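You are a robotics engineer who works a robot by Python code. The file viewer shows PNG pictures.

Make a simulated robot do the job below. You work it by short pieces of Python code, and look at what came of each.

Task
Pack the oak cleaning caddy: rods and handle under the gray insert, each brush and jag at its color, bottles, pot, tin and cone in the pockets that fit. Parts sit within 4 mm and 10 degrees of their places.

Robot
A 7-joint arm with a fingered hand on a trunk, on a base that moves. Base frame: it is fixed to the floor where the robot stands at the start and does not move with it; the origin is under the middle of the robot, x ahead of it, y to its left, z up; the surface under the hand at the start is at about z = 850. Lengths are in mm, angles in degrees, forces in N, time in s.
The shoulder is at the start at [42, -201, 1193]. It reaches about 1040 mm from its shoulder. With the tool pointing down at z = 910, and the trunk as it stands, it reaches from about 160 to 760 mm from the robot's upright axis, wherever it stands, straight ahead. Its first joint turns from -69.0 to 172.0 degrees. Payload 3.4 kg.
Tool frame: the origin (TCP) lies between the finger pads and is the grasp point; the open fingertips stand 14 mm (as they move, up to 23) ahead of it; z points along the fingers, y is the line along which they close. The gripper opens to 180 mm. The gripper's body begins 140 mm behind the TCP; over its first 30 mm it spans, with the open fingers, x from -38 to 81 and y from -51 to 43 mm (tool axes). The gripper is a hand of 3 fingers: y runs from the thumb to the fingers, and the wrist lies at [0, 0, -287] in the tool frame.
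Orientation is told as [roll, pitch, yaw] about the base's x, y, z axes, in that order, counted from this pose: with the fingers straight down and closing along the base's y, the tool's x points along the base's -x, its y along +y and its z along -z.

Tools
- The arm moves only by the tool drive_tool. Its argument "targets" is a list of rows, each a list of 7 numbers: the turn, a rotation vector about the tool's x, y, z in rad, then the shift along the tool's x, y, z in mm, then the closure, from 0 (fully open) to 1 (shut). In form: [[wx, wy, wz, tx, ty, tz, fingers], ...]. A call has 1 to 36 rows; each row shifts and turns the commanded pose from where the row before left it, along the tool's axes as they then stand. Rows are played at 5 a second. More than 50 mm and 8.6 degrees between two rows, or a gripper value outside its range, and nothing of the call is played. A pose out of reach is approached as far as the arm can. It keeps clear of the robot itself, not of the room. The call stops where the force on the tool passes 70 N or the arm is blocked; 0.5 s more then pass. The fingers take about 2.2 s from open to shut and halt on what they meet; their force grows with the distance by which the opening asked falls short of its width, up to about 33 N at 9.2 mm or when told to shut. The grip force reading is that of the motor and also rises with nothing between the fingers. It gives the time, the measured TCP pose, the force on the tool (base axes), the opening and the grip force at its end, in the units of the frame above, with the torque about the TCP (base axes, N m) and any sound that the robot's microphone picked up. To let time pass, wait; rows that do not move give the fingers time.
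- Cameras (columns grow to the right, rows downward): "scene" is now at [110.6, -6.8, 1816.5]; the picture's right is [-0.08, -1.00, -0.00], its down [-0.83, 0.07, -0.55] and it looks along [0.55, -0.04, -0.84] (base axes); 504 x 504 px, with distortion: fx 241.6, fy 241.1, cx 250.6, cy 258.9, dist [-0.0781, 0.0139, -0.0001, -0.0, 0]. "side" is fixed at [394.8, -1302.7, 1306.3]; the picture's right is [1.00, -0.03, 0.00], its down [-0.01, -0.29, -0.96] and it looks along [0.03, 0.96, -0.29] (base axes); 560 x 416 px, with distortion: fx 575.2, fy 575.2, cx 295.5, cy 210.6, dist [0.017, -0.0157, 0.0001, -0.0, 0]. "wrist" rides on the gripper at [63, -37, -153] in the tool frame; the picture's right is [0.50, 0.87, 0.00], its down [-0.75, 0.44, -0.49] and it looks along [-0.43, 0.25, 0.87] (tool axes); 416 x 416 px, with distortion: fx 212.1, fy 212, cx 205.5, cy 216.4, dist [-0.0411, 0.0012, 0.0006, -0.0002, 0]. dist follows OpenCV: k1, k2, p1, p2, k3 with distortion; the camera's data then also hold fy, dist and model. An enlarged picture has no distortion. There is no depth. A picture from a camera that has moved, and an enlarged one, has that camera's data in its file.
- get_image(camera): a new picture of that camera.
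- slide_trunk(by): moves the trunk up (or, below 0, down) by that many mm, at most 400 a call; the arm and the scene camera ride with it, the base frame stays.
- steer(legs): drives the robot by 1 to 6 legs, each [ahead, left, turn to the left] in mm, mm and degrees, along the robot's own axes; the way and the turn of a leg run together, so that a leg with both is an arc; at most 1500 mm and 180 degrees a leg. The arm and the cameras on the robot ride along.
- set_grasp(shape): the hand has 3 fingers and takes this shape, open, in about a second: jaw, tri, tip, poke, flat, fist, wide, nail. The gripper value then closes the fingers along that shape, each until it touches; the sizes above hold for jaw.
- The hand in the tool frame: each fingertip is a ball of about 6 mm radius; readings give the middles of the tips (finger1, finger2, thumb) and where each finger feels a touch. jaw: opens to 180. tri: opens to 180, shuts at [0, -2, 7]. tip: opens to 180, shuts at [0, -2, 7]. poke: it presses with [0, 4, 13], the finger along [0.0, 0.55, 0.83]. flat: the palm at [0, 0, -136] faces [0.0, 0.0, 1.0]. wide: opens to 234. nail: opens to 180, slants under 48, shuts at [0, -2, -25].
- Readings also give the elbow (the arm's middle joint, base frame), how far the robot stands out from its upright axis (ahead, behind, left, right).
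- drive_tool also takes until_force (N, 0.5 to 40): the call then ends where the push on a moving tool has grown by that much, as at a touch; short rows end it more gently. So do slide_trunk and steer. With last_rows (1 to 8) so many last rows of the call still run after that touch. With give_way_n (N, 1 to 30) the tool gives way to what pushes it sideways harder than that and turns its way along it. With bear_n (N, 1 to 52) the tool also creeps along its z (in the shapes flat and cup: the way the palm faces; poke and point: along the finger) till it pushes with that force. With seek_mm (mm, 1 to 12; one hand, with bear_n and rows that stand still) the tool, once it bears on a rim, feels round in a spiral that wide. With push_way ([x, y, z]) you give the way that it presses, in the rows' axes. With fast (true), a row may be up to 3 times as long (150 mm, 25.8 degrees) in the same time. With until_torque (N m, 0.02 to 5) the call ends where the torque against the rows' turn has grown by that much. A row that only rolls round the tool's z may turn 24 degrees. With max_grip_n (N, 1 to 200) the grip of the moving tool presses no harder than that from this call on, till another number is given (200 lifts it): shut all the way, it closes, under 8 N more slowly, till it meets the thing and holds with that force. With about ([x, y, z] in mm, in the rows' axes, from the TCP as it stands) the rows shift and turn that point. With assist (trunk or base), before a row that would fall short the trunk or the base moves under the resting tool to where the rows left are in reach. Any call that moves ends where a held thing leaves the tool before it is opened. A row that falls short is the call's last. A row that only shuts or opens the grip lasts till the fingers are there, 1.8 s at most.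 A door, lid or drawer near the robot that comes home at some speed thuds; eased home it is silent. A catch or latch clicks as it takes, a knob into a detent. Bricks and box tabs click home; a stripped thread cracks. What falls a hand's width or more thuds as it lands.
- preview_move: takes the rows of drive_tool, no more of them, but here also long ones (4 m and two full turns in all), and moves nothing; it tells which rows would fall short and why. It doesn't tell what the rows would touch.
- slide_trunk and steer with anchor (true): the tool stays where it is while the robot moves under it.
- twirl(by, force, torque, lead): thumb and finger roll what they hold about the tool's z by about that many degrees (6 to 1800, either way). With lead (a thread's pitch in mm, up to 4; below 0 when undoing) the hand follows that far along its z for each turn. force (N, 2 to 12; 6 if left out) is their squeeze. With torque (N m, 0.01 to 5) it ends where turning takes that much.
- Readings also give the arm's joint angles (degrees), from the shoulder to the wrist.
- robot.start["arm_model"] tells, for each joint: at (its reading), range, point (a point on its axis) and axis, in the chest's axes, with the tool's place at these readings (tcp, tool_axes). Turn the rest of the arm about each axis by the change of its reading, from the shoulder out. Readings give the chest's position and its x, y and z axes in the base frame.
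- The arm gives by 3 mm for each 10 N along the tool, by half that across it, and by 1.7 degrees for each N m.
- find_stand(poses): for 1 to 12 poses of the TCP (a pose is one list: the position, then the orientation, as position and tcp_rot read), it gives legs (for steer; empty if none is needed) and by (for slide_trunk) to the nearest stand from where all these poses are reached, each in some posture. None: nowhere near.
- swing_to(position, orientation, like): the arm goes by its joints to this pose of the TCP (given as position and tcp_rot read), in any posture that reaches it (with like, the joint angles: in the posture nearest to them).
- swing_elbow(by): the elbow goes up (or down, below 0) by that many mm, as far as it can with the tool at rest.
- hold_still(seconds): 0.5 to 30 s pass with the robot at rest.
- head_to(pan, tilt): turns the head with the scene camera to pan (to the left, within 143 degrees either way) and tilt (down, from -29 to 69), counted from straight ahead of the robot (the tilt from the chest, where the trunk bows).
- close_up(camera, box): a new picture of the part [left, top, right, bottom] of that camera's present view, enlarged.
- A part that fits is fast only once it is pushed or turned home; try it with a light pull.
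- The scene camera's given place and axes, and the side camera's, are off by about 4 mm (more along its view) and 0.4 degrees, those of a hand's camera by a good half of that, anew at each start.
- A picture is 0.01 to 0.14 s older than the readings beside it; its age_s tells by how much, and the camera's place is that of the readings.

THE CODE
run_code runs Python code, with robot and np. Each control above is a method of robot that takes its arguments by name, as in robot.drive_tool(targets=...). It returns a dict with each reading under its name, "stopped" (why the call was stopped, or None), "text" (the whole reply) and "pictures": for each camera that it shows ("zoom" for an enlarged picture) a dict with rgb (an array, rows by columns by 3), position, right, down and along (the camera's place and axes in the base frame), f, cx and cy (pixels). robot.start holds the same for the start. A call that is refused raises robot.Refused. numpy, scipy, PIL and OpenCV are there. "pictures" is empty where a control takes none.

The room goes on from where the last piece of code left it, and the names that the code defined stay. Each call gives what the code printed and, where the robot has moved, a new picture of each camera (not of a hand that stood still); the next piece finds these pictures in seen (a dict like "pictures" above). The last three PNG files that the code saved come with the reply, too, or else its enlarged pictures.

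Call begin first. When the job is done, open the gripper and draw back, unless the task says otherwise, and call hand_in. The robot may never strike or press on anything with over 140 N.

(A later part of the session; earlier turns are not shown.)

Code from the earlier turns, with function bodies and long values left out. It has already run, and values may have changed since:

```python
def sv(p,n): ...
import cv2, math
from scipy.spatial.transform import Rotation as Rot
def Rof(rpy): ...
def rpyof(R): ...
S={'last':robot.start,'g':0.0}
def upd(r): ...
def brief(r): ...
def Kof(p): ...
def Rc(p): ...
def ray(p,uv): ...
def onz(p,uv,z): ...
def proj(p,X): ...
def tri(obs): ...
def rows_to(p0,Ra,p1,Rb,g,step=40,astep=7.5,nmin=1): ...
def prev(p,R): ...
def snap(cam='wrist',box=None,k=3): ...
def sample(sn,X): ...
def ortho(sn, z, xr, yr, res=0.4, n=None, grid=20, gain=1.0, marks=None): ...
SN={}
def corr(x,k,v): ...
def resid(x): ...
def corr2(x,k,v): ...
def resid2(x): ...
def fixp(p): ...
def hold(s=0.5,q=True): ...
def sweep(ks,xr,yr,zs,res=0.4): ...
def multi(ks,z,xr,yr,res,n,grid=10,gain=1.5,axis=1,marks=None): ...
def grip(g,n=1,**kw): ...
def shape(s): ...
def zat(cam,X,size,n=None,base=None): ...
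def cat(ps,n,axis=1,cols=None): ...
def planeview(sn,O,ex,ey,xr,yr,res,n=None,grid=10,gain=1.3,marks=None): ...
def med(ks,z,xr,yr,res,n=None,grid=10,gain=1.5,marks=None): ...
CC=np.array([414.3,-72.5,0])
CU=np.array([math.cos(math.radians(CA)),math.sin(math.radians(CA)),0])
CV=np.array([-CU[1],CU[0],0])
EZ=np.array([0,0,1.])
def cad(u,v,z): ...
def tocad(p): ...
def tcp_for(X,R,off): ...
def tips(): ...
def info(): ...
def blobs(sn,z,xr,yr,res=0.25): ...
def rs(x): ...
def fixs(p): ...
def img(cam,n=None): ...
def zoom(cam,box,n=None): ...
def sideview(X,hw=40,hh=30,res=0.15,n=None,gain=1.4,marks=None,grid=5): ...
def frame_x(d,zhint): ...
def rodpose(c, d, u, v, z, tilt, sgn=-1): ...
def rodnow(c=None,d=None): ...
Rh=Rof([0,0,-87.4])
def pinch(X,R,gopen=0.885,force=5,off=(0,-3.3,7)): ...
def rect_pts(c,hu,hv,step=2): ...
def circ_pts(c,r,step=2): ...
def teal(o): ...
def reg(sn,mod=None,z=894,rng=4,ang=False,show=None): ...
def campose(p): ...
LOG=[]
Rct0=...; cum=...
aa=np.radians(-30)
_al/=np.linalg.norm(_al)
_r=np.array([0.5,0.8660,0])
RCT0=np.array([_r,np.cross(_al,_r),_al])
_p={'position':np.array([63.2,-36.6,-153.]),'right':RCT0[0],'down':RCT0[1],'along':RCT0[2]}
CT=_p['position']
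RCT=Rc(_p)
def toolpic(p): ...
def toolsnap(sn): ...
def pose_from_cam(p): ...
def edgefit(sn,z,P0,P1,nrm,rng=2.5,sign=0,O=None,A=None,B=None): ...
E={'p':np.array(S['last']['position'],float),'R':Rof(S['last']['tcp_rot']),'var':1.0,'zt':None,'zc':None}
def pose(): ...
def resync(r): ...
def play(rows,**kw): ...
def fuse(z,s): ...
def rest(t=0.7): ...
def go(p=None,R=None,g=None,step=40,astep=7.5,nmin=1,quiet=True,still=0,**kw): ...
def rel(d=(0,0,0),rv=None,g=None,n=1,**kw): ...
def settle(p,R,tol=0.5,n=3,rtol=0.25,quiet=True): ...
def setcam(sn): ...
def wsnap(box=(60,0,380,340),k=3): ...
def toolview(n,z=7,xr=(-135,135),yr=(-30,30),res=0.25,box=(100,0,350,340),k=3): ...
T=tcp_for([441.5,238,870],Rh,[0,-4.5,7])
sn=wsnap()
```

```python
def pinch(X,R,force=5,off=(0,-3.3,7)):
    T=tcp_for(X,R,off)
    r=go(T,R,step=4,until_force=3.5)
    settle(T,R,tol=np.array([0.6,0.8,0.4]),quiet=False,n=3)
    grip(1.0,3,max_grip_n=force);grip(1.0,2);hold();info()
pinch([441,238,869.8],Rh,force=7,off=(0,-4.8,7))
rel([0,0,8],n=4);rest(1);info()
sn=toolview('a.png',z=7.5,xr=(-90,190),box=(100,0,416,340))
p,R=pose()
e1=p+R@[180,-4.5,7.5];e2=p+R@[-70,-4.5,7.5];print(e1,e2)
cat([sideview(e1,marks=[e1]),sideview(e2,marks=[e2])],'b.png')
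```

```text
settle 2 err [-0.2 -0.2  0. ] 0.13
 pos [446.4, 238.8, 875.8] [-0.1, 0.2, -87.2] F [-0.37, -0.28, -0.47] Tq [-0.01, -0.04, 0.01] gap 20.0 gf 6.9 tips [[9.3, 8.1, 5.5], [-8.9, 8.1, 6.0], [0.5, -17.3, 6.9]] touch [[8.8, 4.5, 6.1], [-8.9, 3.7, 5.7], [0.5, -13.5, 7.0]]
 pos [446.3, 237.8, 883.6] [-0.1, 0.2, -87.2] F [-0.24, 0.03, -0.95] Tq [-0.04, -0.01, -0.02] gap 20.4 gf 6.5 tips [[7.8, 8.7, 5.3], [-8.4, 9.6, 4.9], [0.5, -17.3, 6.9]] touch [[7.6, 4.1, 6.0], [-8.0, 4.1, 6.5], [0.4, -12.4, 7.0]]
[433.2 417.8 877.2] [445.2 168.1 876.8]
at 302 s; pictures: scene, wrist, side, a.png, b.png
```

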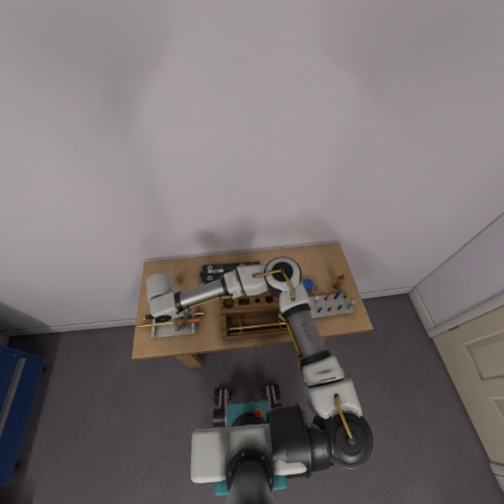

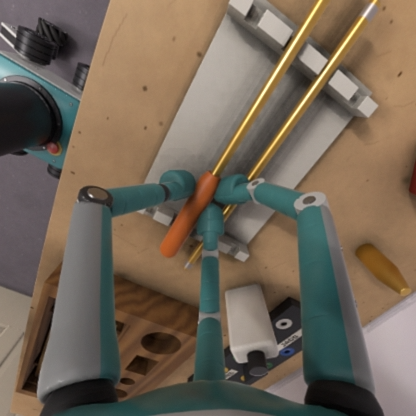

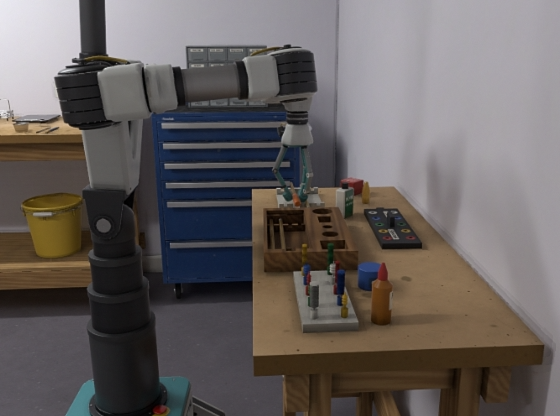

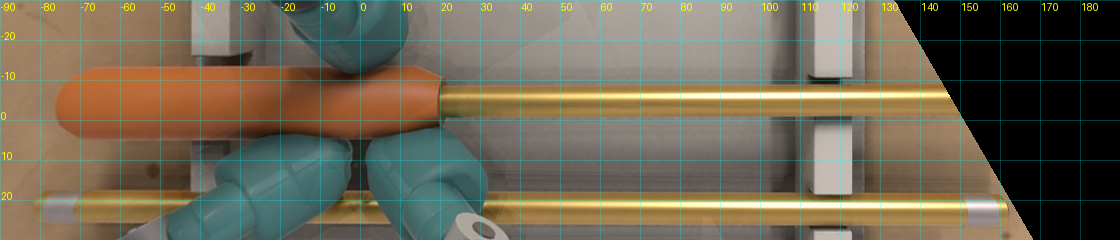

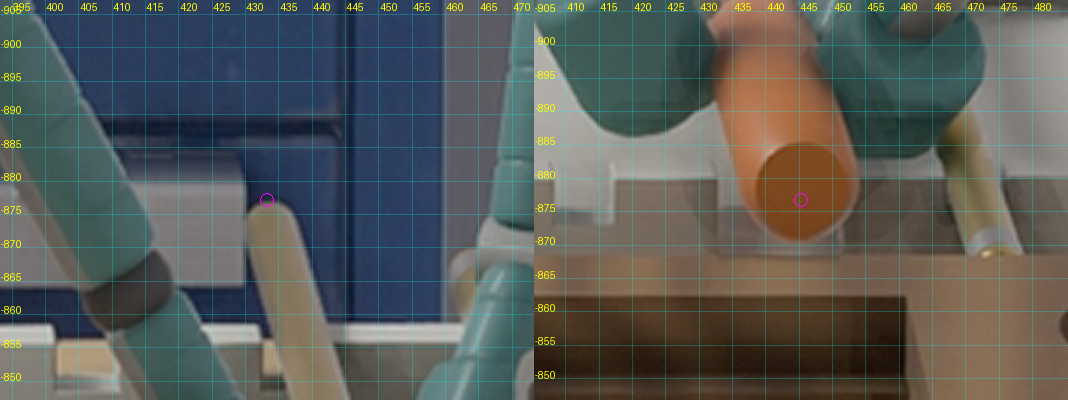

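```python
rel([0,0,12],n=4);hold(4);rest(1);info()
p,R=pose()
e1=p+R@[180,-4.5,11.7];e2=p+R@[-70,-4.5,6];print(e1,e2)
cat([sideview(e1,marks=[e1]),sideview(e2,marks=[e2])],'b.png')
```

```text
pos [445.8, 238.6, 896.3] [-0.1, 0.2, -87.2] F [-0.08, 0.21, -0.85] Tq [-0.02, 0.0, 0.03] gap 20.4 gf 7.0 tips [[7.8, 8.7, 5.3], [-8.4, 9.6, 4.9], [0.5, -17.3, 6.9]] touch [[7.5, 4.3, 6.5], [-7.9, 3.7, 6.1], [-0.3, -12.7, 7.0]]
[433.3 417.7 884.9] [445.  168.  890.5]
at 308 s; pictures: scene, wrist, side, b.png
```

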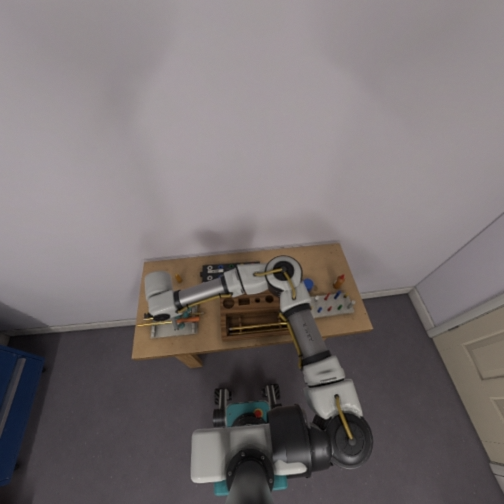

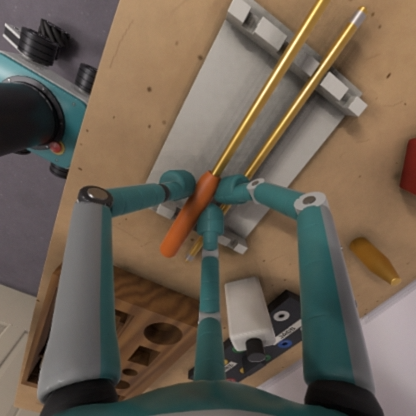

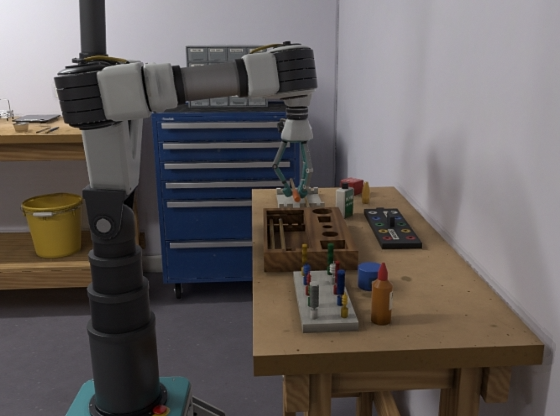

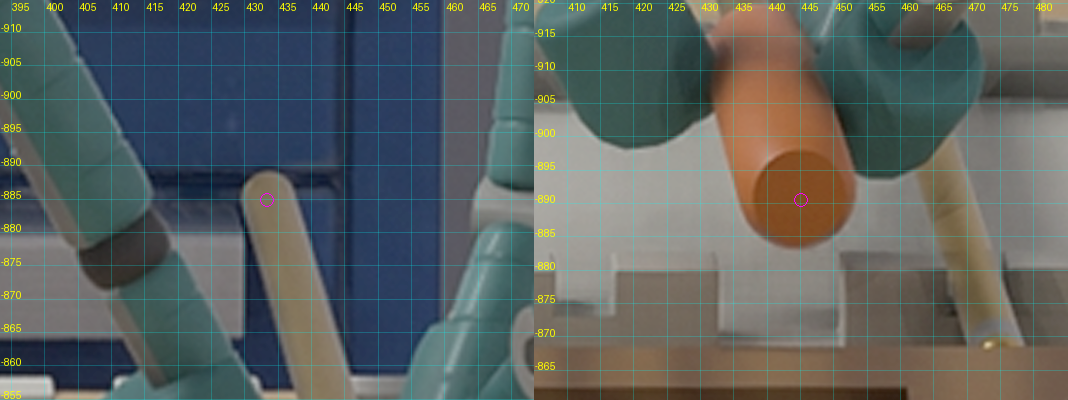

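```python
rc=[55.3,-4.55,8.75];rd=[250,-0.1,5.5]
def rodpose2(c,d,cen,dirw,tilt):
    zz=-EZ*math.cos(math.radians(tilt))-CU*math.sin(math.radians(tilt))
    dw=dirw[0]*CU+dirw[1]*CV+dirw[2]*EZ
    R=frame_x(dw,zz)@frame_x(d,[0,0,1]).T
    return cad(*cen)-R@np.array(c,float),R
p,R=pose()
go([p[0],p[1],930],step=8)
T,R=rodpose2(rc,rd,(20,0,920),(0,1,0),0);go(T,R,step=15)
hd=(6.4,160,-9.8)
T,R=rodpose2(rc,rd,(27.5,0,900),hd,-30);prev(T,R);go(T+[0,0,12],R,step=10,astep=3);go(T,R,step=3,until_force=2);settle(T,R,quiet=False);info();rodnow()
sn=wsnap([0,0,416,416]);print(reg(sn,ang=True))
planeview(sn,cad(0,0,900),-CV,-CU,[-140,140],[-60,40],0.25,'a.png',gain=1.6);
p,R=pose();e1=p+R@[180.3,-4.6,11.5];e2=p+R@[-69.7,-4.5,6]
cat([sideview(e1,marks=[e1]),sideview(e2,marks=[e2])],'b.png')
```

```text
would fall short: row 1 (row 1: joint 4 at its end (1 is at the shoulder); short by 10.0 mm and 20.0 degrees; another posture of the arm reaches the last pose; with assist the robot looks for a place from which the rows are in reach)
fingertips at the last pose, as now bent (base frame): [[449.0, -120.0, 909.0], [448.0, -136.0, 910.0], [428.0, -128.0, 895.0]]
settle 3 err [ 3.8  2.1 -0.1] 20.75
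 pos [436.5, -129.2, 912.3] [9.6, 0.5, -89.7] F [-0.39, 0.23, -0.76] Tq [0.0, -0.02, 0.02] gap 19.8 gf 6.7 tips [[7.8, 7.7, 4.4], [-8.4, 8.5, 4.2], [0.5, -17.3, 6.9]] touch [[8.8, 3.9, 6.1], [-8.5, 3.7, 5.1], [-0.2, -12.7, 7.2]]
rod [array([  16.7, -126.3,  904.9]), array([ 19.7,  -1.4, 903.5]), array([ 22.6, 123.6, 902. ])]
[ 0.8 -0.5  0.1]
at 322 s; pictures: scene, wrist, side, a.png, b.png
```

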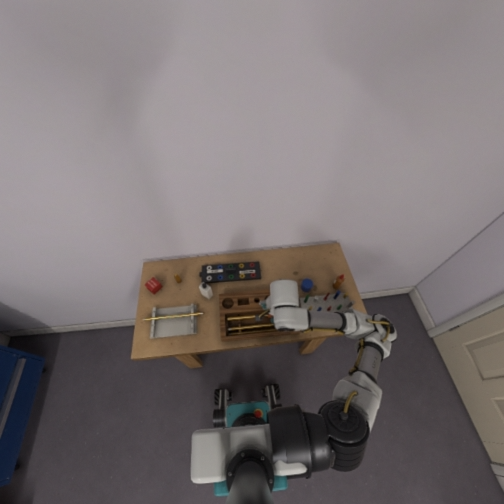

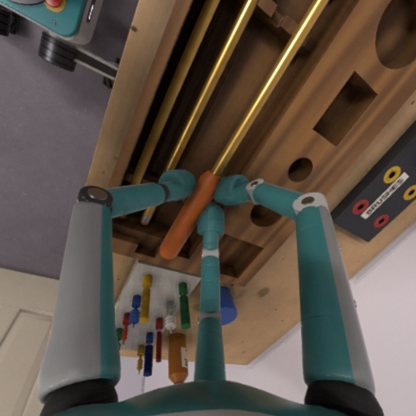

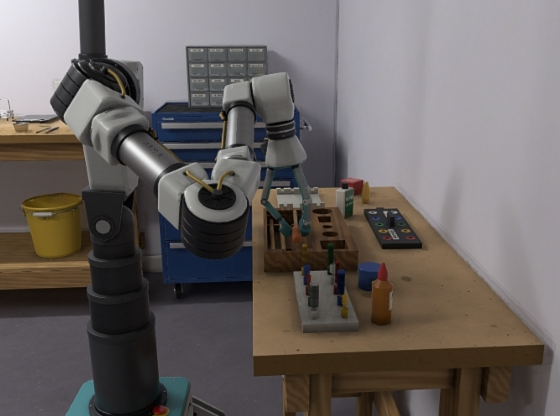

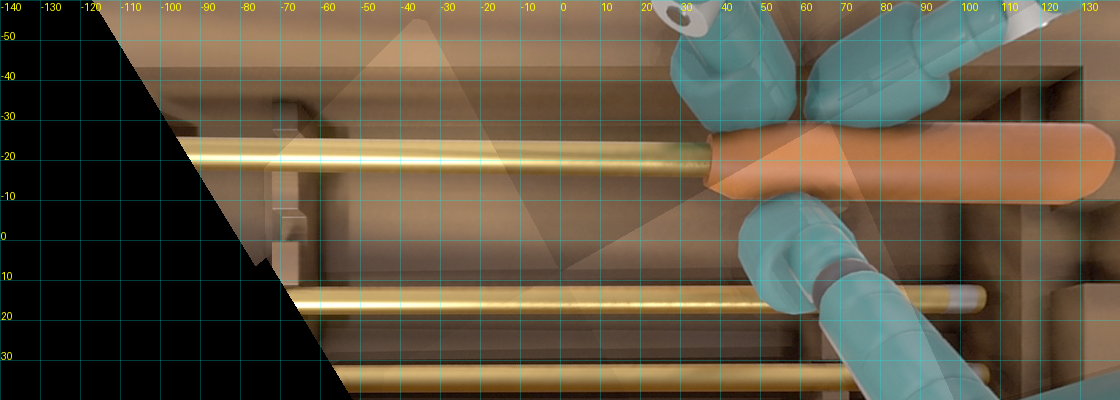

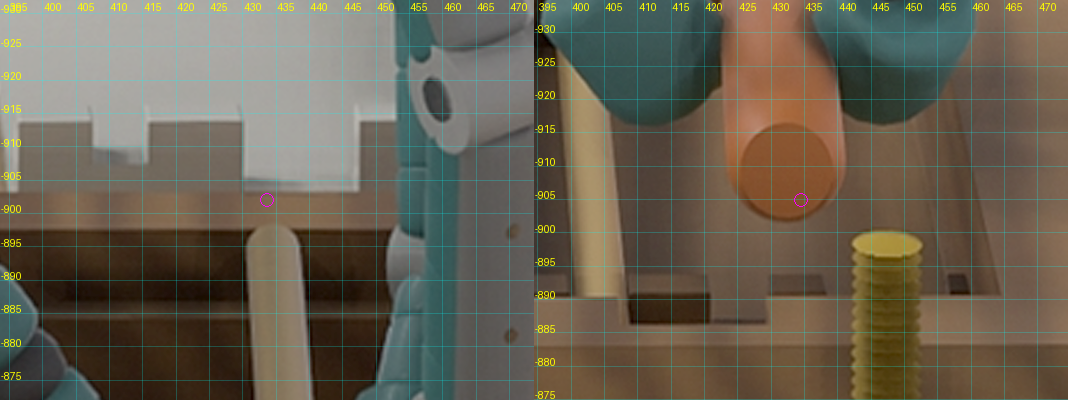

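```python
r=hold();print(r['text'])
print(robot.preview_move(targets=[[0,0,0,0,0,0,S['g']]])['text']);print(tips())
print(robot.find_stand(poses=[list(T)+list(rpyof(rodpose2(rc,rd,(27.5,0,900),hd,-30)[1]))])['text'])
```

```text
t: 322.7
position: [436.5, -129.2, 912.3]
tcp_rot: [9.6, 0.5, -89.7]
force: [0.6, 0.1, -0.6]
mean force: [-0.17, -0.02, -0.89]
torque: [-0.02, 0.0, -0.01]
finger_gap: 19.8
grip_force: 6.8
shape: jaw
fingertips: [[7.8, 7.7, 4.4], [-8.4, 8.5, 4.2], [0.5, -17.3, 6.9]]
touch: [[7.7, 4.3, 6.3], [-8.4, 3.6, 4.7], [0.4, -13.1, 7.0]]
joint angles: [57.6, 43.2, -54.0, 144.1, 70.7, -115.1, 85.9]
elbow: [291.3, -443.9, 1036.7]
trunk travel left (down, up): [-305.0, 237.0]
robot x, y, heading: [2.3, -3.3, 0.0]
stands out: [466.0, 256.0, 239.0, 532.0]
chest position: [23.3, -4.3, 1198.9]
chest axes: [[0.9975, 0.0003, -0.0702], [0.0, 1.0, 0.004], [0.0702, -0.004, 0.9975]]
head pan, tilt: [-4.6, 56.5]
every row is in reach
fingertips at the last pose, as now bent (base frame): [[445.0, -121.0, 910.0], [445.0, -137.0, 910.0], [420.0, -129.0, 904.0]]
[[ 445.7 -120.8  909.3]
 [ 446.5 -137.   909.4]
 [ 421.5 -128.2  902.6]]
legs: []
by: 0.0
at 323 s; pictures: scene, wrist, side
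```

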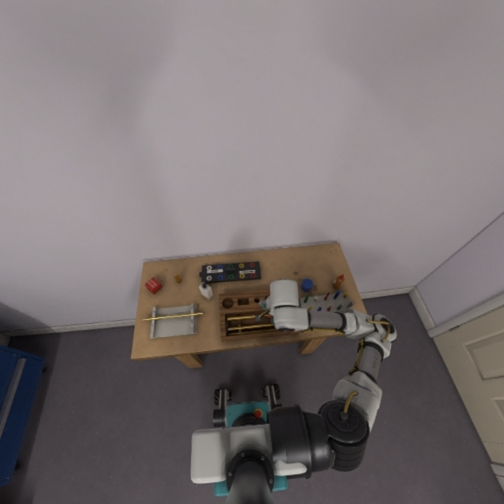

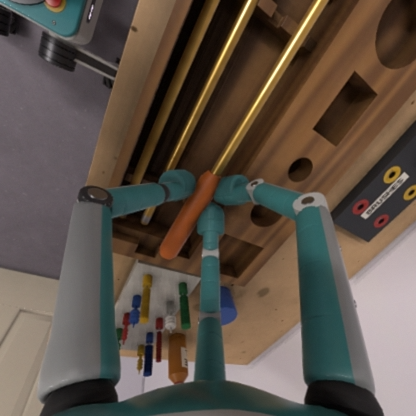

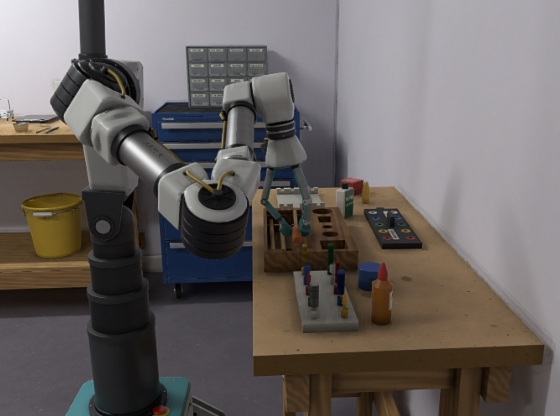

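```python
_play=play
def play(rows,**kw):
    mag=sum(np.linalg.norm(w[3:6])+100*np.linalg.norm(w[:3]) for w in rows)
    if mag>6 and 'assist' not in kw:
        t=robot.preview_move(targets=rows)['text']
        if not t.startswith('every row'): raise RuntimeError(t)
    r=_play(rows,**kw)
    if mag>6 and r['elbow'][2]<1120: print('elbow low',r['elbow'])
    return r
resync(S['last']);rest()
T,R=rodpose2(rc,rd,(30,0,935),(0,1,0),5);go(T,R,step=6,astep=3);print(S['last']['joint angles'],S['last']['elbow'])
r=upd(robot.swing_elbow(by=150));print(r['joint angles'],r['elbow'],r['position']);resync(r);rest();info()
```

```text
elbow low [329.7, -438.1, 1100.5]
[71.8, 42.2, -58.3, 129.0, 92.7, -112.5, 82.5] [329.7, -438.1, 1100.5]
[105.2, 47.2, -95.7, 128.8, 102.6, -87.2, 79.5] [321.2, -462.7, 1248.1] [452.4, -127.0, 943.1]
 pos [452.1, -127.0, 943.4] [-5.1, 1.3, -88.9] F [-0.04, 0.48, -0.72] Tq [-0.02, 0.0, -0.03] gap 19.6 gf 7.1 tips [[7.0, 8.3, 5.1], [-7.0, 8.1, 5.0], [0.5, -17.3, 6.9]] touch [[7.0, 4.3, 6.0], [-7.1, 4.1, 5.1], [0.3, -13.2, 6.7]]
at 328 s; pictures: scene, wrist, side
```

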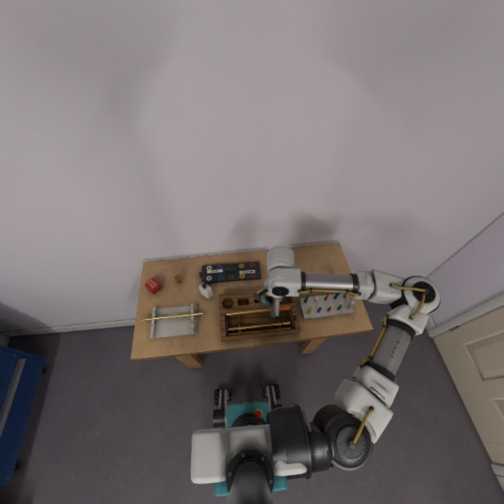

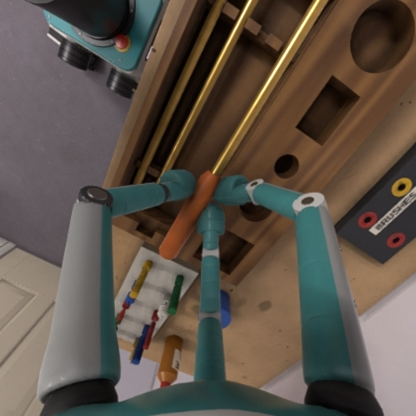

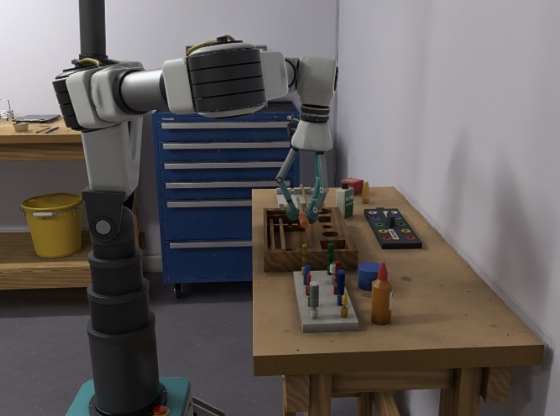

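```python
r=upd(robot.slide_trunk(by=200,anchor=True));print(r['text']);resync(r);rest()
T,R=rodpose2(rc,rd,(27.5,0,900),hd,-30);prev(T,R);prev(T-[0,0,22],R)
```

```text
t: 330.9
position: [450.6, -125.4, 940.8]
tcp_rot: [-5.1, 1.3, -88.9]
force: [0.4, -0.4, -0.8]
torque: [-0.01, -0.01, 0.02]
finger_gap: 19.5
grip_force: 6.9
shape: jaw
fingertips: [[7.0, 8.3, 5.1], [-7.0, 8.1, 5.0], [0.5, -17.3, 6.9]]
touch: [[7.6, 3.5, 5.8], [-7.0, 4.1, 5.0], [-0.7, -13.5, 6.5]]
joint angles: [84.1, 42.4, -109.9, 119.5, 79.1, -71.7, 77.6]
elbow: [325.1, -437.4, 1356.9]
trunk travel left (down, up): [-505.0, 37.0]
robot x, y, heading: [2.3, -3.3, 0.0]
stands out: [522.0, 256.0, 239.0, 521.0]
chest position: [3.5, -5.6, 1397.6]
chest axes: [[1.0, 0.0, -0.0039], [0.0, 1.0, 0.0039], [0.0039, -0.0039, 1.0]]
head pan, tilt: [-4.6, 56.5]
every row is in reach
fingertips at the last pose, as now bent (base frame): [[451.0, -120.0, 913.0], [451.0, -134.0, 914.0], [430.0, -128.0, 899.0]]
every row is in reach
fingertips at the last pose, as now bent (base frame): [[451.0, -120.0, 891.0], [451.0, -134.0, 892.0], [430.0, -128.0, 877.0]]
at 332 s; pictures: scene, wrist, side
```

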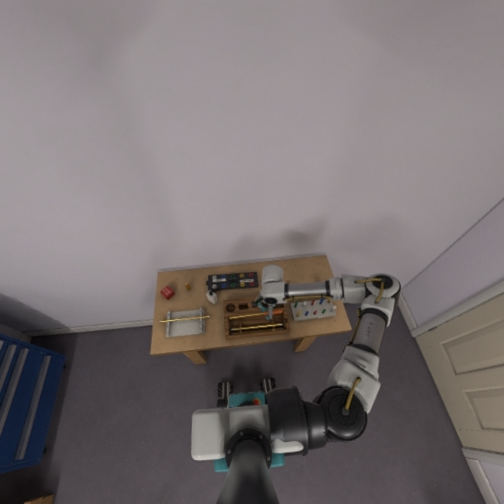

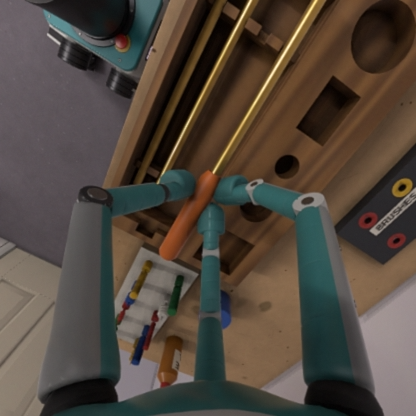

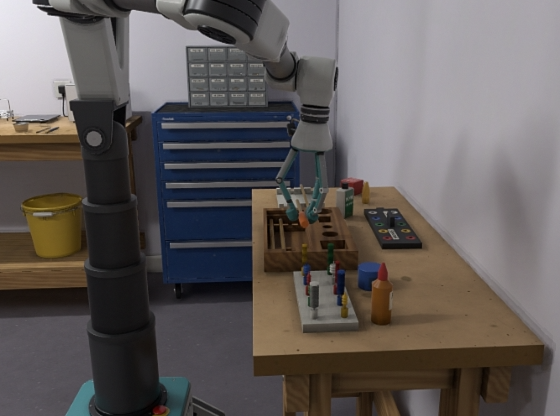

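```python
T,R=rodpose2(rc,rd,(26,0,920),hd,-30);go(T,R,step=6,astep=3);settle(T,R,quiet=False);info();rodnow();print(S['last']['joint angles'])
sn=toolview('a.png',z=7.5,xr=(-90,190),box=(0,0,416,416));print(reg(sn,ang=True))
p,R=pose();e1=p+R@[180.3,-4.6,11.5];e2=p+R@[-69.7,-4.5,6];print(e1,e2)
cat([sideview(e1,marks=[e1]),sideview(e2,marks=[e2])],'b.png')
```

```text
settle 3 err [0.1 0.4 0. ] 0.24
 pos [439.6, -128.4, 932.0] [30.1, -2.5, -90.2] F [0.14, -0.01, -0.75] Tq [-0.05, -0.02, 0.02] gap 19.6 gf 6.3 tips [[7.0, 8.3, 5.1], [-7.0, 8.1, 5.0], [0.5, -17.3, 6.9]] touch [[6.8, 3.6, 4.7], [-6.6, 4.1, 4.7], [-0.2, -12.8, 7.2]]
rod [array([  20.7, -125.1,  927.8]), array([ 26.1,  -0.5, 919.8]), array([ 31.5, 124.2, 911.8])]
[71.0, 46.0, -122.9, 136.0, 15.7, -81.6, 108.8]
[ 0.7 -1.2  0.1]
[442.4  52.5 911.8] [ 438.4 -197.   927.8]
at 339 s; pictures: scene, wrist, side, a.png, b.png
```

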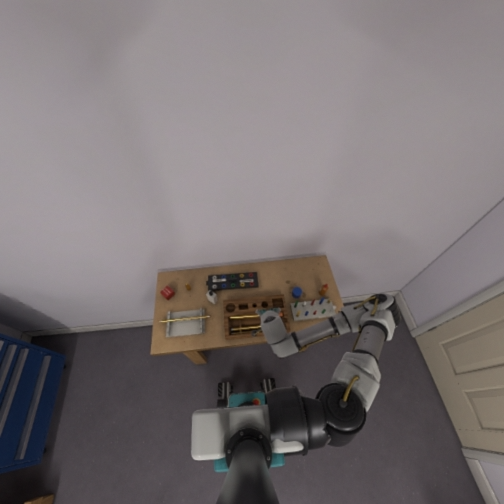

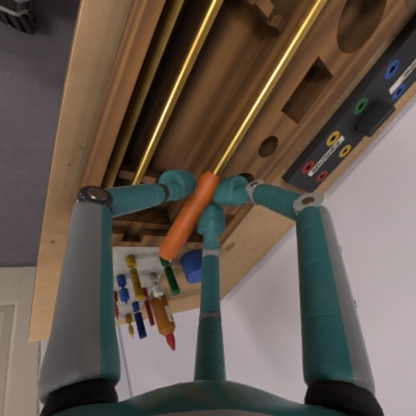

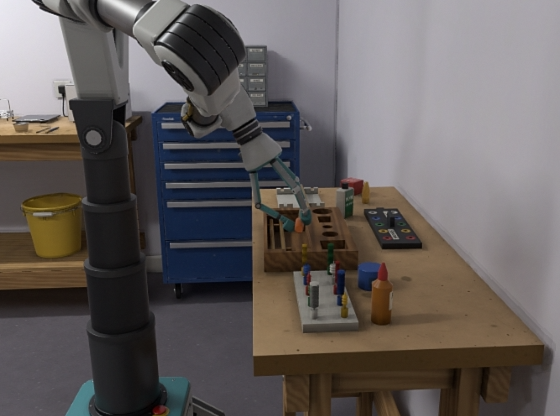

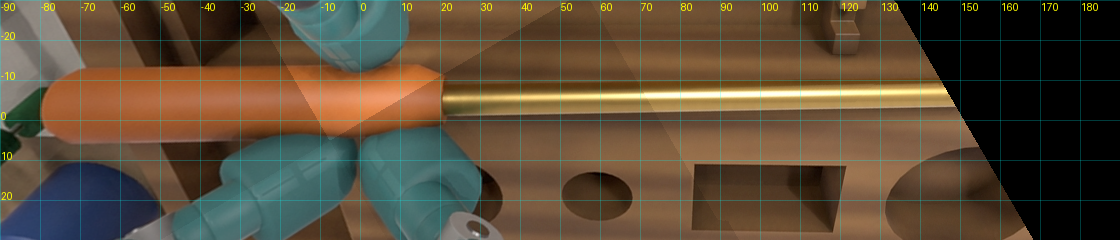

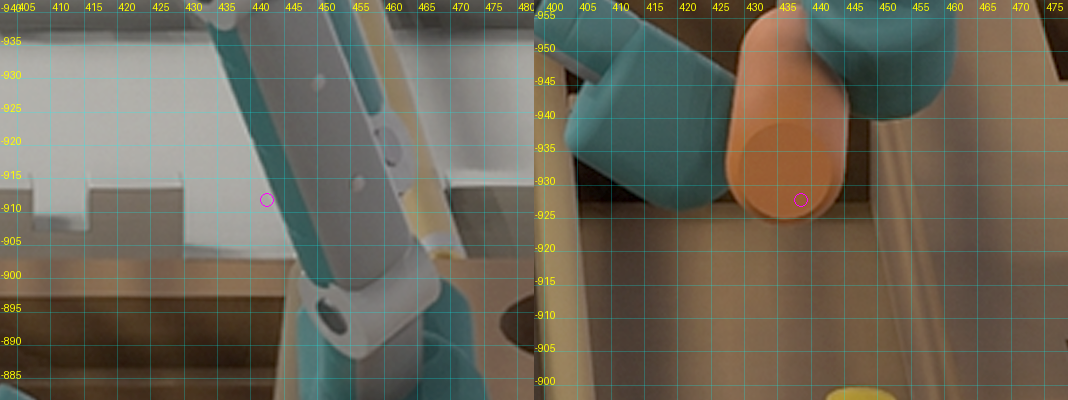

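```python
rc=[55,-4.55,9.6];rd=[249.4,-0.3,17.2]
T,R=rodpose2(rc,rd,(27.5,-1,900),hd,-30);go(T,R,step=5,astep=2);settle(T,R,n=1,quiet=False)
T,R=rodpose2(rc,rd,(28,-1,885),hd,-30);go(T,R,step=3,until_force=2);rest();info();rodnow()
sn=wsnap([0,0,416,416]);print(reg(sn,ang=True))
planeview(sn,cad(0,0,882),-CV,-CU,[-140,140],[-60,40],0.25,'a.png',gain=1.6);
p,R=pose();e1=p+R@[179.5,-4.7,18.2];e2=p+R@[-70,-4.4,1];print(e1,e2)
cat([sideview(e1,marks=[e1]),sideview(e2,marks=[e2])],'b.png')
```

```text
settle 1 err [ 0.1 -0.5 -0.1] 0.43
 pos [442.0, -129.2, 895.9] [30.1, 0.0, -88.9] F [-0.18, 0.05, -0.84] Tq [0.01, 0.01, 0.01] gap 19.1 gf 6.9 tips [[7.0, 8.3, 5.1], [-5.7, 7.9, 4.5], [0.5, -17.3, 6.9]] touch [[7.0, 3.9, 6.5], [-7.2, 4.5, 4.5], [-0.4, -13.8, 7.2]]
rod [array([  22.6, -126.6,  893.2]), array([ 27.9,  -1.9, 885.4]), array([ 33.3, 122.7, 877.6])]
[ 0.  -0.8  0.2]
[444.2  50.9 877.6] [ 440.4 -198.7  893.2]
at 344 s; pictures: scene, wrist, side, a.png, b.png
```

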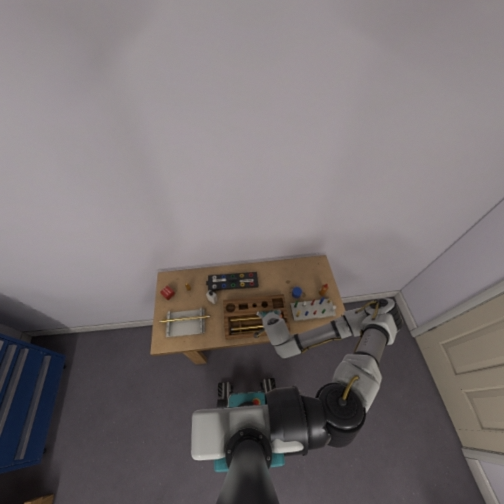

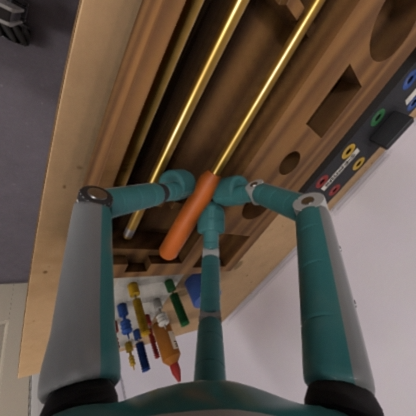

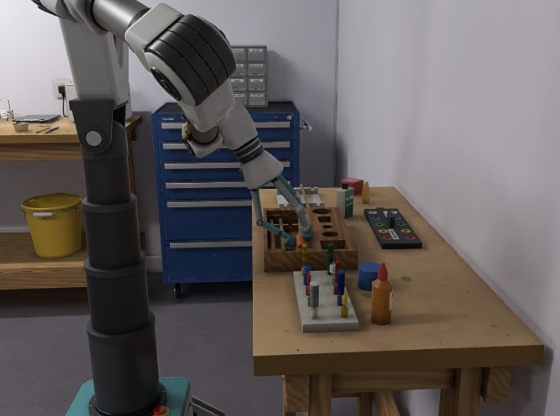

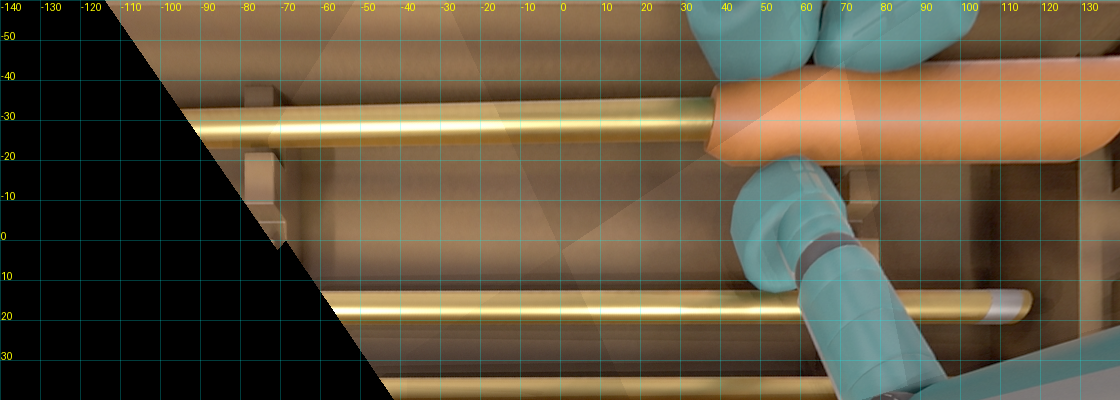

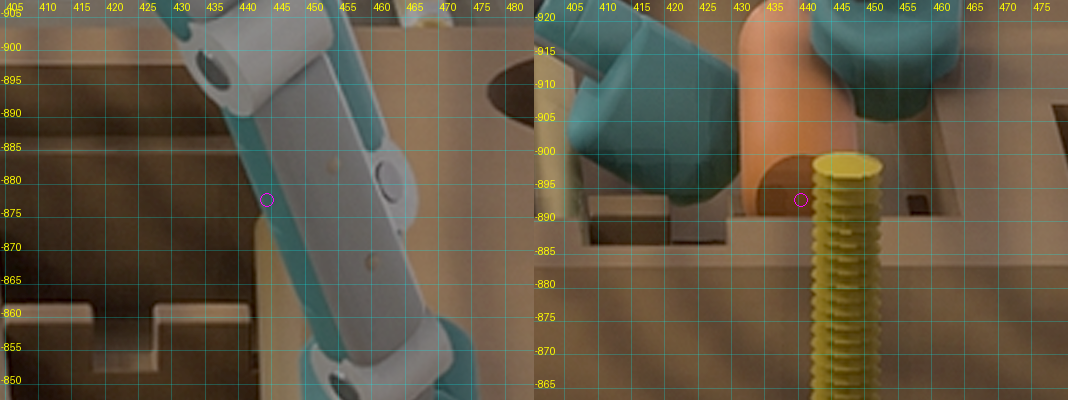

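```python
rel(CU*0.7+CV*0.8-EZ*4,n=3,until_force=2.5);rest();info();rodnow()
rel(CU*0.8-EZ*4,n=4,until_force=2.5);rest();info();rodnow()
sn=wsnap([0,0,416,416]);print(reg(sn,ang=True))
planeview(sn,cad(0,0,876),-CV,-CU,[-140,150],[-60,40],0.25,'a.png',gain=1.6);
```

```text
pos [442.4, -129.1, 891.4] [30.1, 0.1, -89.0] F [0.0, 0.0, -0.63] Tq [0.01, -0.05, -0.03] gap 19.5 gf 7.1 tips [[7.0, 8.3, 5.1], [-5.7, 7.9, 4.5], [0.5, -17.3, 6.9]] touch [[6.3, 3.8, 6.2], [-6.7, 4.2, 5.2], [-0.6, -14.0, 7.3]]
rod [array([  22.8, -126.2,  888.9]), array([ 28.1,  -1.5, 881.2]), array([ 33.4, 123.1, 873.6])]
t 347.5 pos [444.4, -128.5, 889.6] rot [30.1, 0.0, -88.9] F [0.7, -0.3, 1.2] gap 20.1 gf 6.7 stop stopped in row 4: the force on the tool changed by as much as was asked; the commanded pose now lies on the row's line, as far along as the tool got
 pos [444.0, -128.5, 889.7] [30.2, 0.0, -88.9] F [0.35, 0.12, 0.63] Tq [-0.01, 0.02, 0.07] gap 20.1 gf 6.0 tips [[7.0, 8.3, 5.1], [-7.4, 7.6, 3.7], [0.5, -17.3, 6.9]] touch [[6.3, 4.1, 5.6], [-7.3, 3.6, 4.8], [-0.9, -13.7, 6.5]]
rod [array([  24.1, -126.2,  886.9]), array([ 29.6,  -1.5, 879.2]), array([ 35.1, 123.1, 871.5])]
[-0.7 -1.4 -0. ]
at 348 s; pictures: scene, wrist, side, a.png
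```

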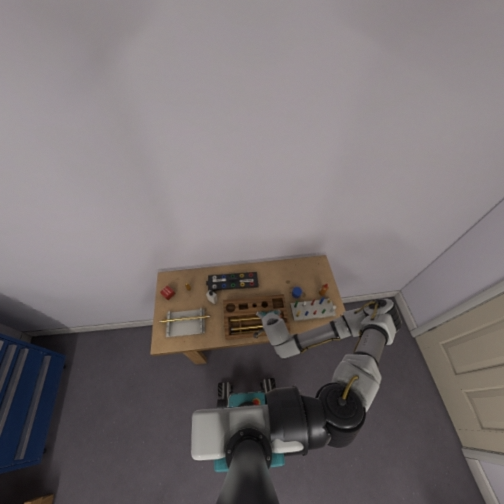

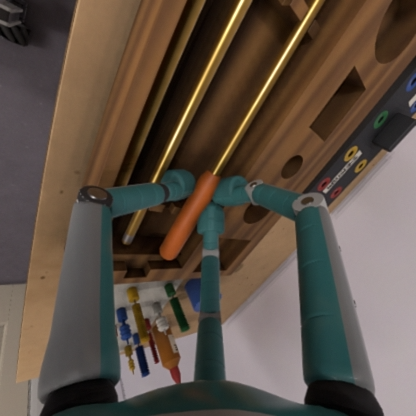

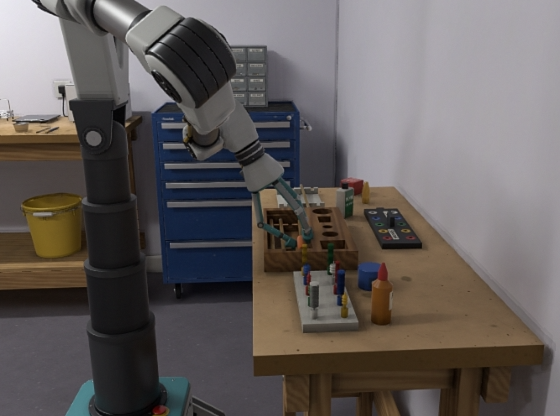

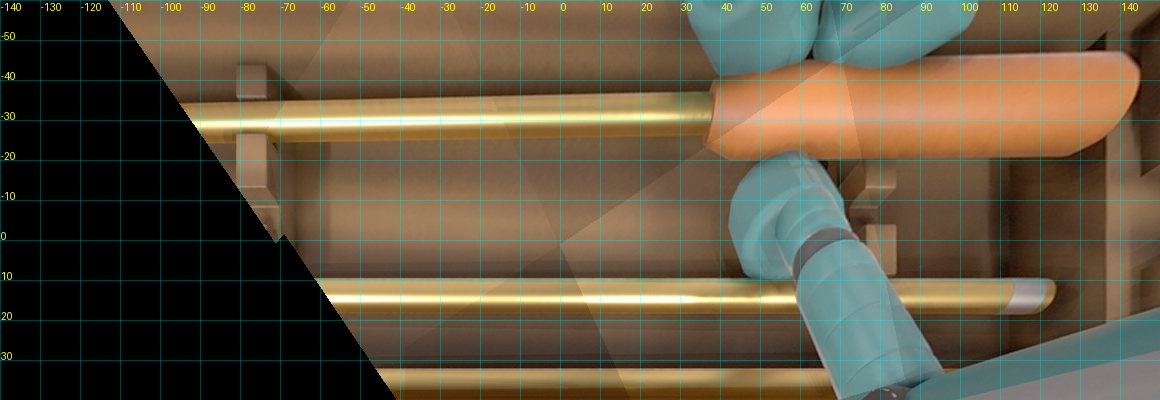

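```python
rel(CU*2-EZ*2+CV*0.3,n=3,until_force=2.0);rest();info();rodnow()
rel(-CU*1.0,g=0.87,still=2);hold();info()
rel(-CU*1.5+EZ*1,g=0.835,still=2);hold();info()
sn=wsnap([0,0,416,416])
planeview(sn,cad(0,0,872),-CV,-CU,[-140,150],[-60,40],0.25,'a.png',gain=1.6);
```

```text
t 349.4 pos [444.4, -128.3, 889.5] rot [30.1, 0.0, -88.9] F [0.0, -0.2, 1.2] gap 20.2 gf 6.8 stop stopped in row 3: the force on the tool changed by as much as was asked; the commanded pose now lies on the row's line, as far along as the tool got
 pos [444.5, -128.3, 889.4] [30.1, 0.0, -88.9] F [0.62, 0.07, 0.95] Tq [0.0, 0.0, 0.02] gap 20.2 gf 6.9 tips [[5.7, 8.1, 4.6], [-7.4, 7.6, 3.7], [0.5, -17.3, 6.9]] touch [[7.1, 3.2, 4.7], [-6.9, 3.9, 4.0], [-0.2, -14.9, 7.0]]
rod [array([  24.8, -126. ,  886.4]), array([ 30.1,  -1.3, 878.9]), array([ 35.3, 123.3, 871.3])]
 pos [444.0, -127.7, 889.4] [30.2, 0.0, -89.0] F [0.71, -0.05, 2.18] Tq [0.0, -0.04, 0.0] gap 22.6 gf 0.0 tips [[6.6, 9.2, 4.6], [-6.8, 11.2, 4.4], [0.3, -17.9, 6.8]] touch [[9.8, 7.8, 4.9], [-8.9, 6.3, 5.2], None]
 pos [441.9, -127.5, 890.0] [30.1, 0.0, -88.9] F [0.32, 0.43, 0.67] Tq [-0.03, -0.01, -0.03] gap 29.2 gf 0.1 tips [[10.9, 10.2, 4.5], [-12.1, 9.7, 4.4], [0.2, -22.5, 6.7]] touch [None, [-11.9, 5.3, 6.1], None]
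at 353 s; pictures: scene, wrist, side, a.png
```

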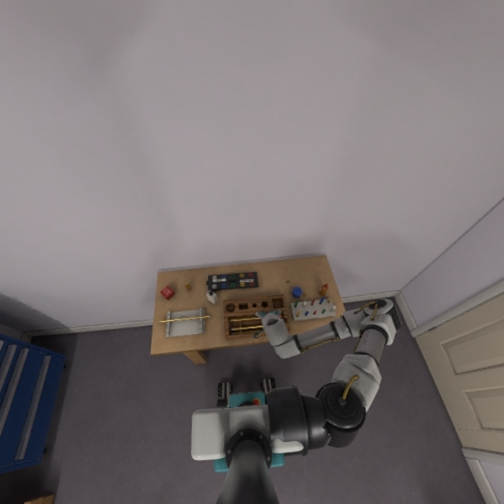

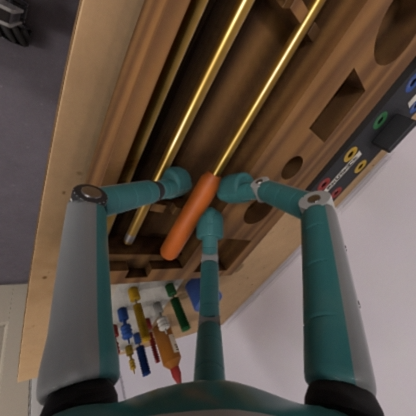

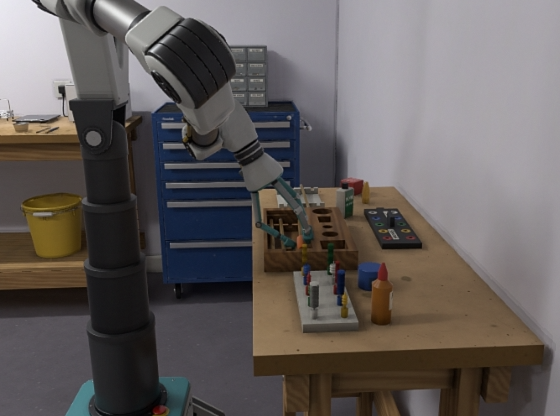

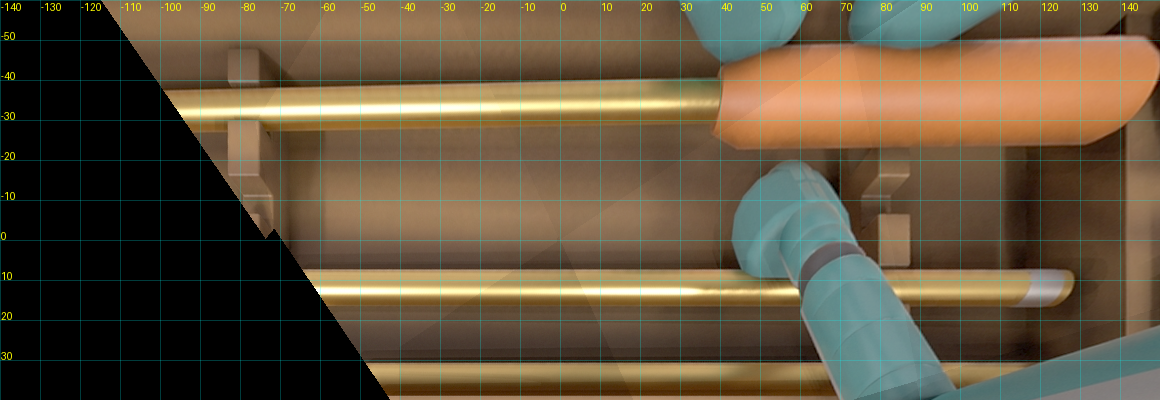

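```python
rel(CU*1+EZ*8,n=6,until_force=3);hold();info()
rel(EZ*25,n=5,until_force=3)
go(cad(0,0,970),[0,0,-88.5],g=0.6);rest()
def chk(n1='a.png',n2='b.png'):
    sn=wsnap([60,0,350,340]);print(reg(sn))
    planeview(sn,cad(0,0,872),-CV,-CU,[-140,140],[-55,55],0.25,n1,gain=1.6)
    cat([sideview(cad(0,76,875),55,25,0.12,gain=1.8),sideview(cad(0,-125,890),55,25,0.12,gain=1.8)],n2,axis=0)
    return sn
sn=chk()
```

```text
pos [441.3, -127.0, 897.8] [30.1, 0.0, -89.0] F [-0.11, 0.08, -0.57] Tq [0.02, -0.02, -0.01] gap 29.9 gf 0.1 tips [[17.7, 10.2, 7.0], [-18.3, 9.3, 7.9], [0.2, -22.5, 6.7]] touch None
[-1.2 -0.9]
at 359 s; pictures: scene, wrist, side, a.png, b.png
```

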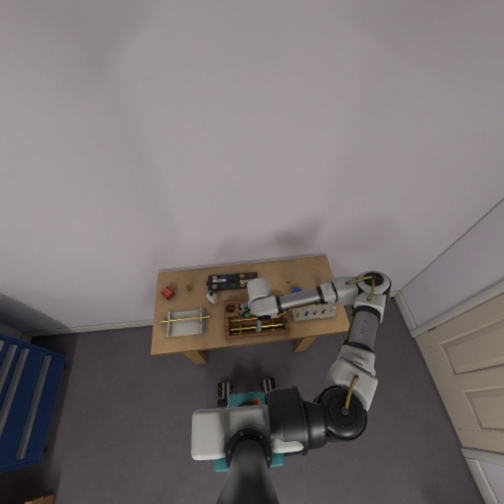

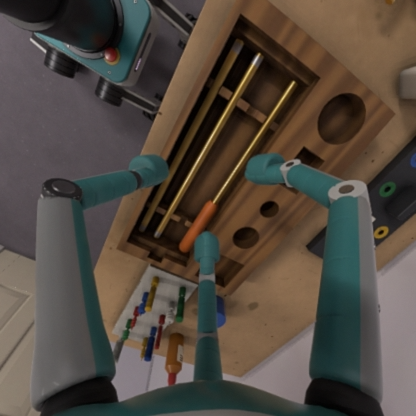

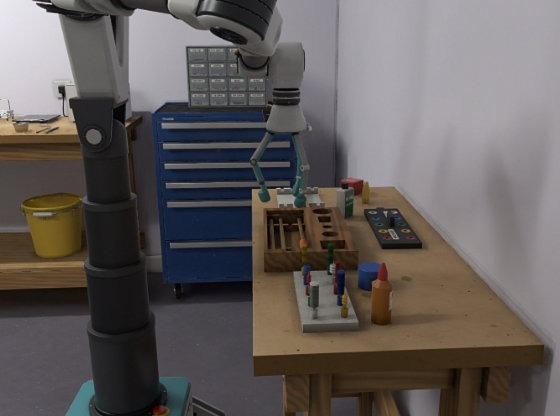

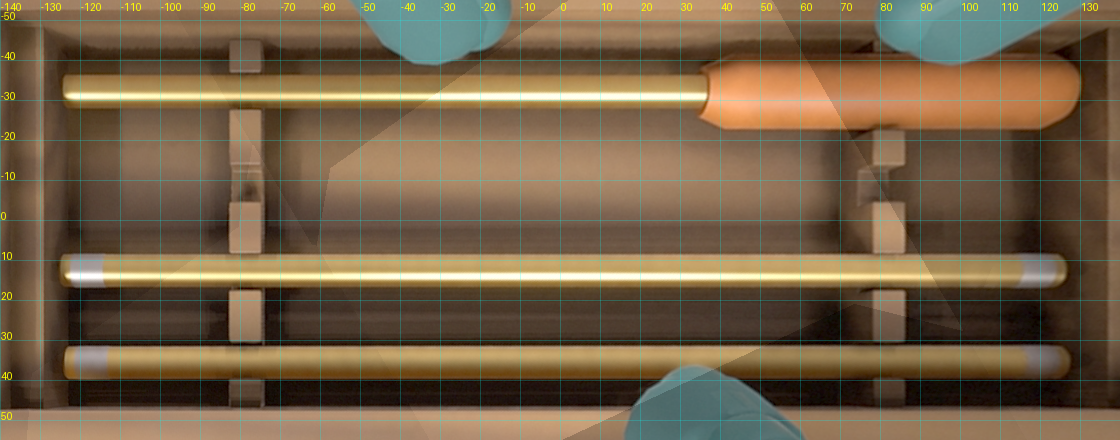

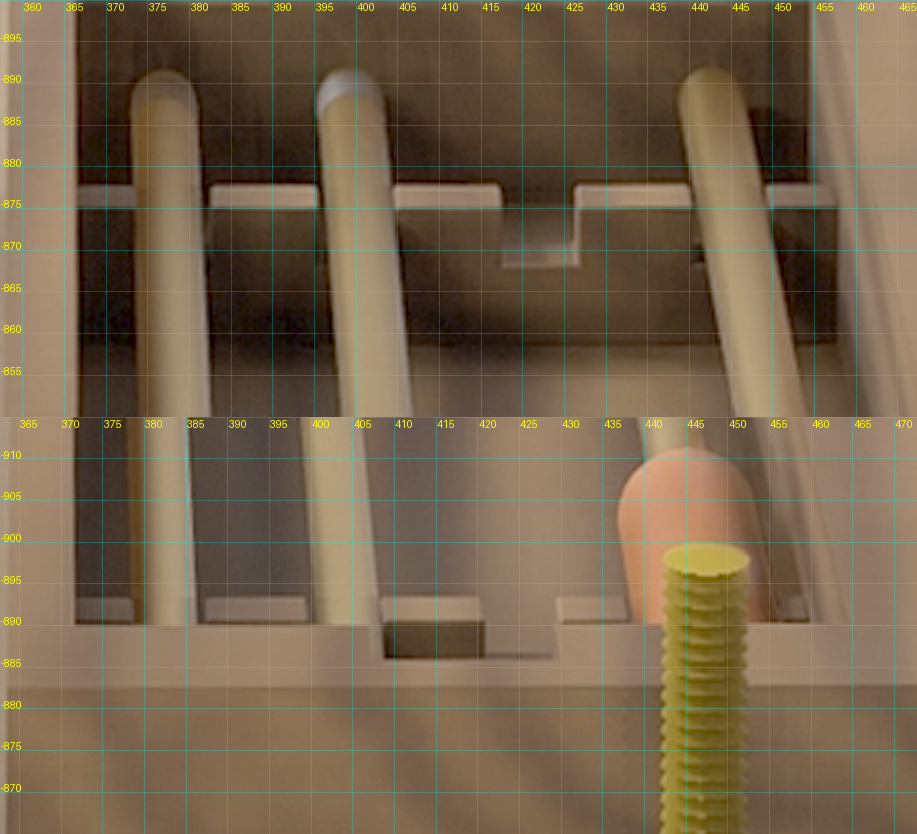

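```python
go([450,150,970],Rh,g=0.885);T=tcp_for([469.5,279.5,870],Rh,[0,-3.3,7]);go(T+[0,0,30],Rh);settle(T+[0,0,30],Rh,quiet=False,n=2)
sn=wsnap()
ortho(sn,869.5,[430,525],[140,430],0.25,'a.png',grid=10,gain=1.2,marks=[(469.5,279.5)]);
```

```text
settle 2 err [-0.6 -0.4 -0.2] 0.55
at 365 s; pictures: scene, wrist, side, a.png
```

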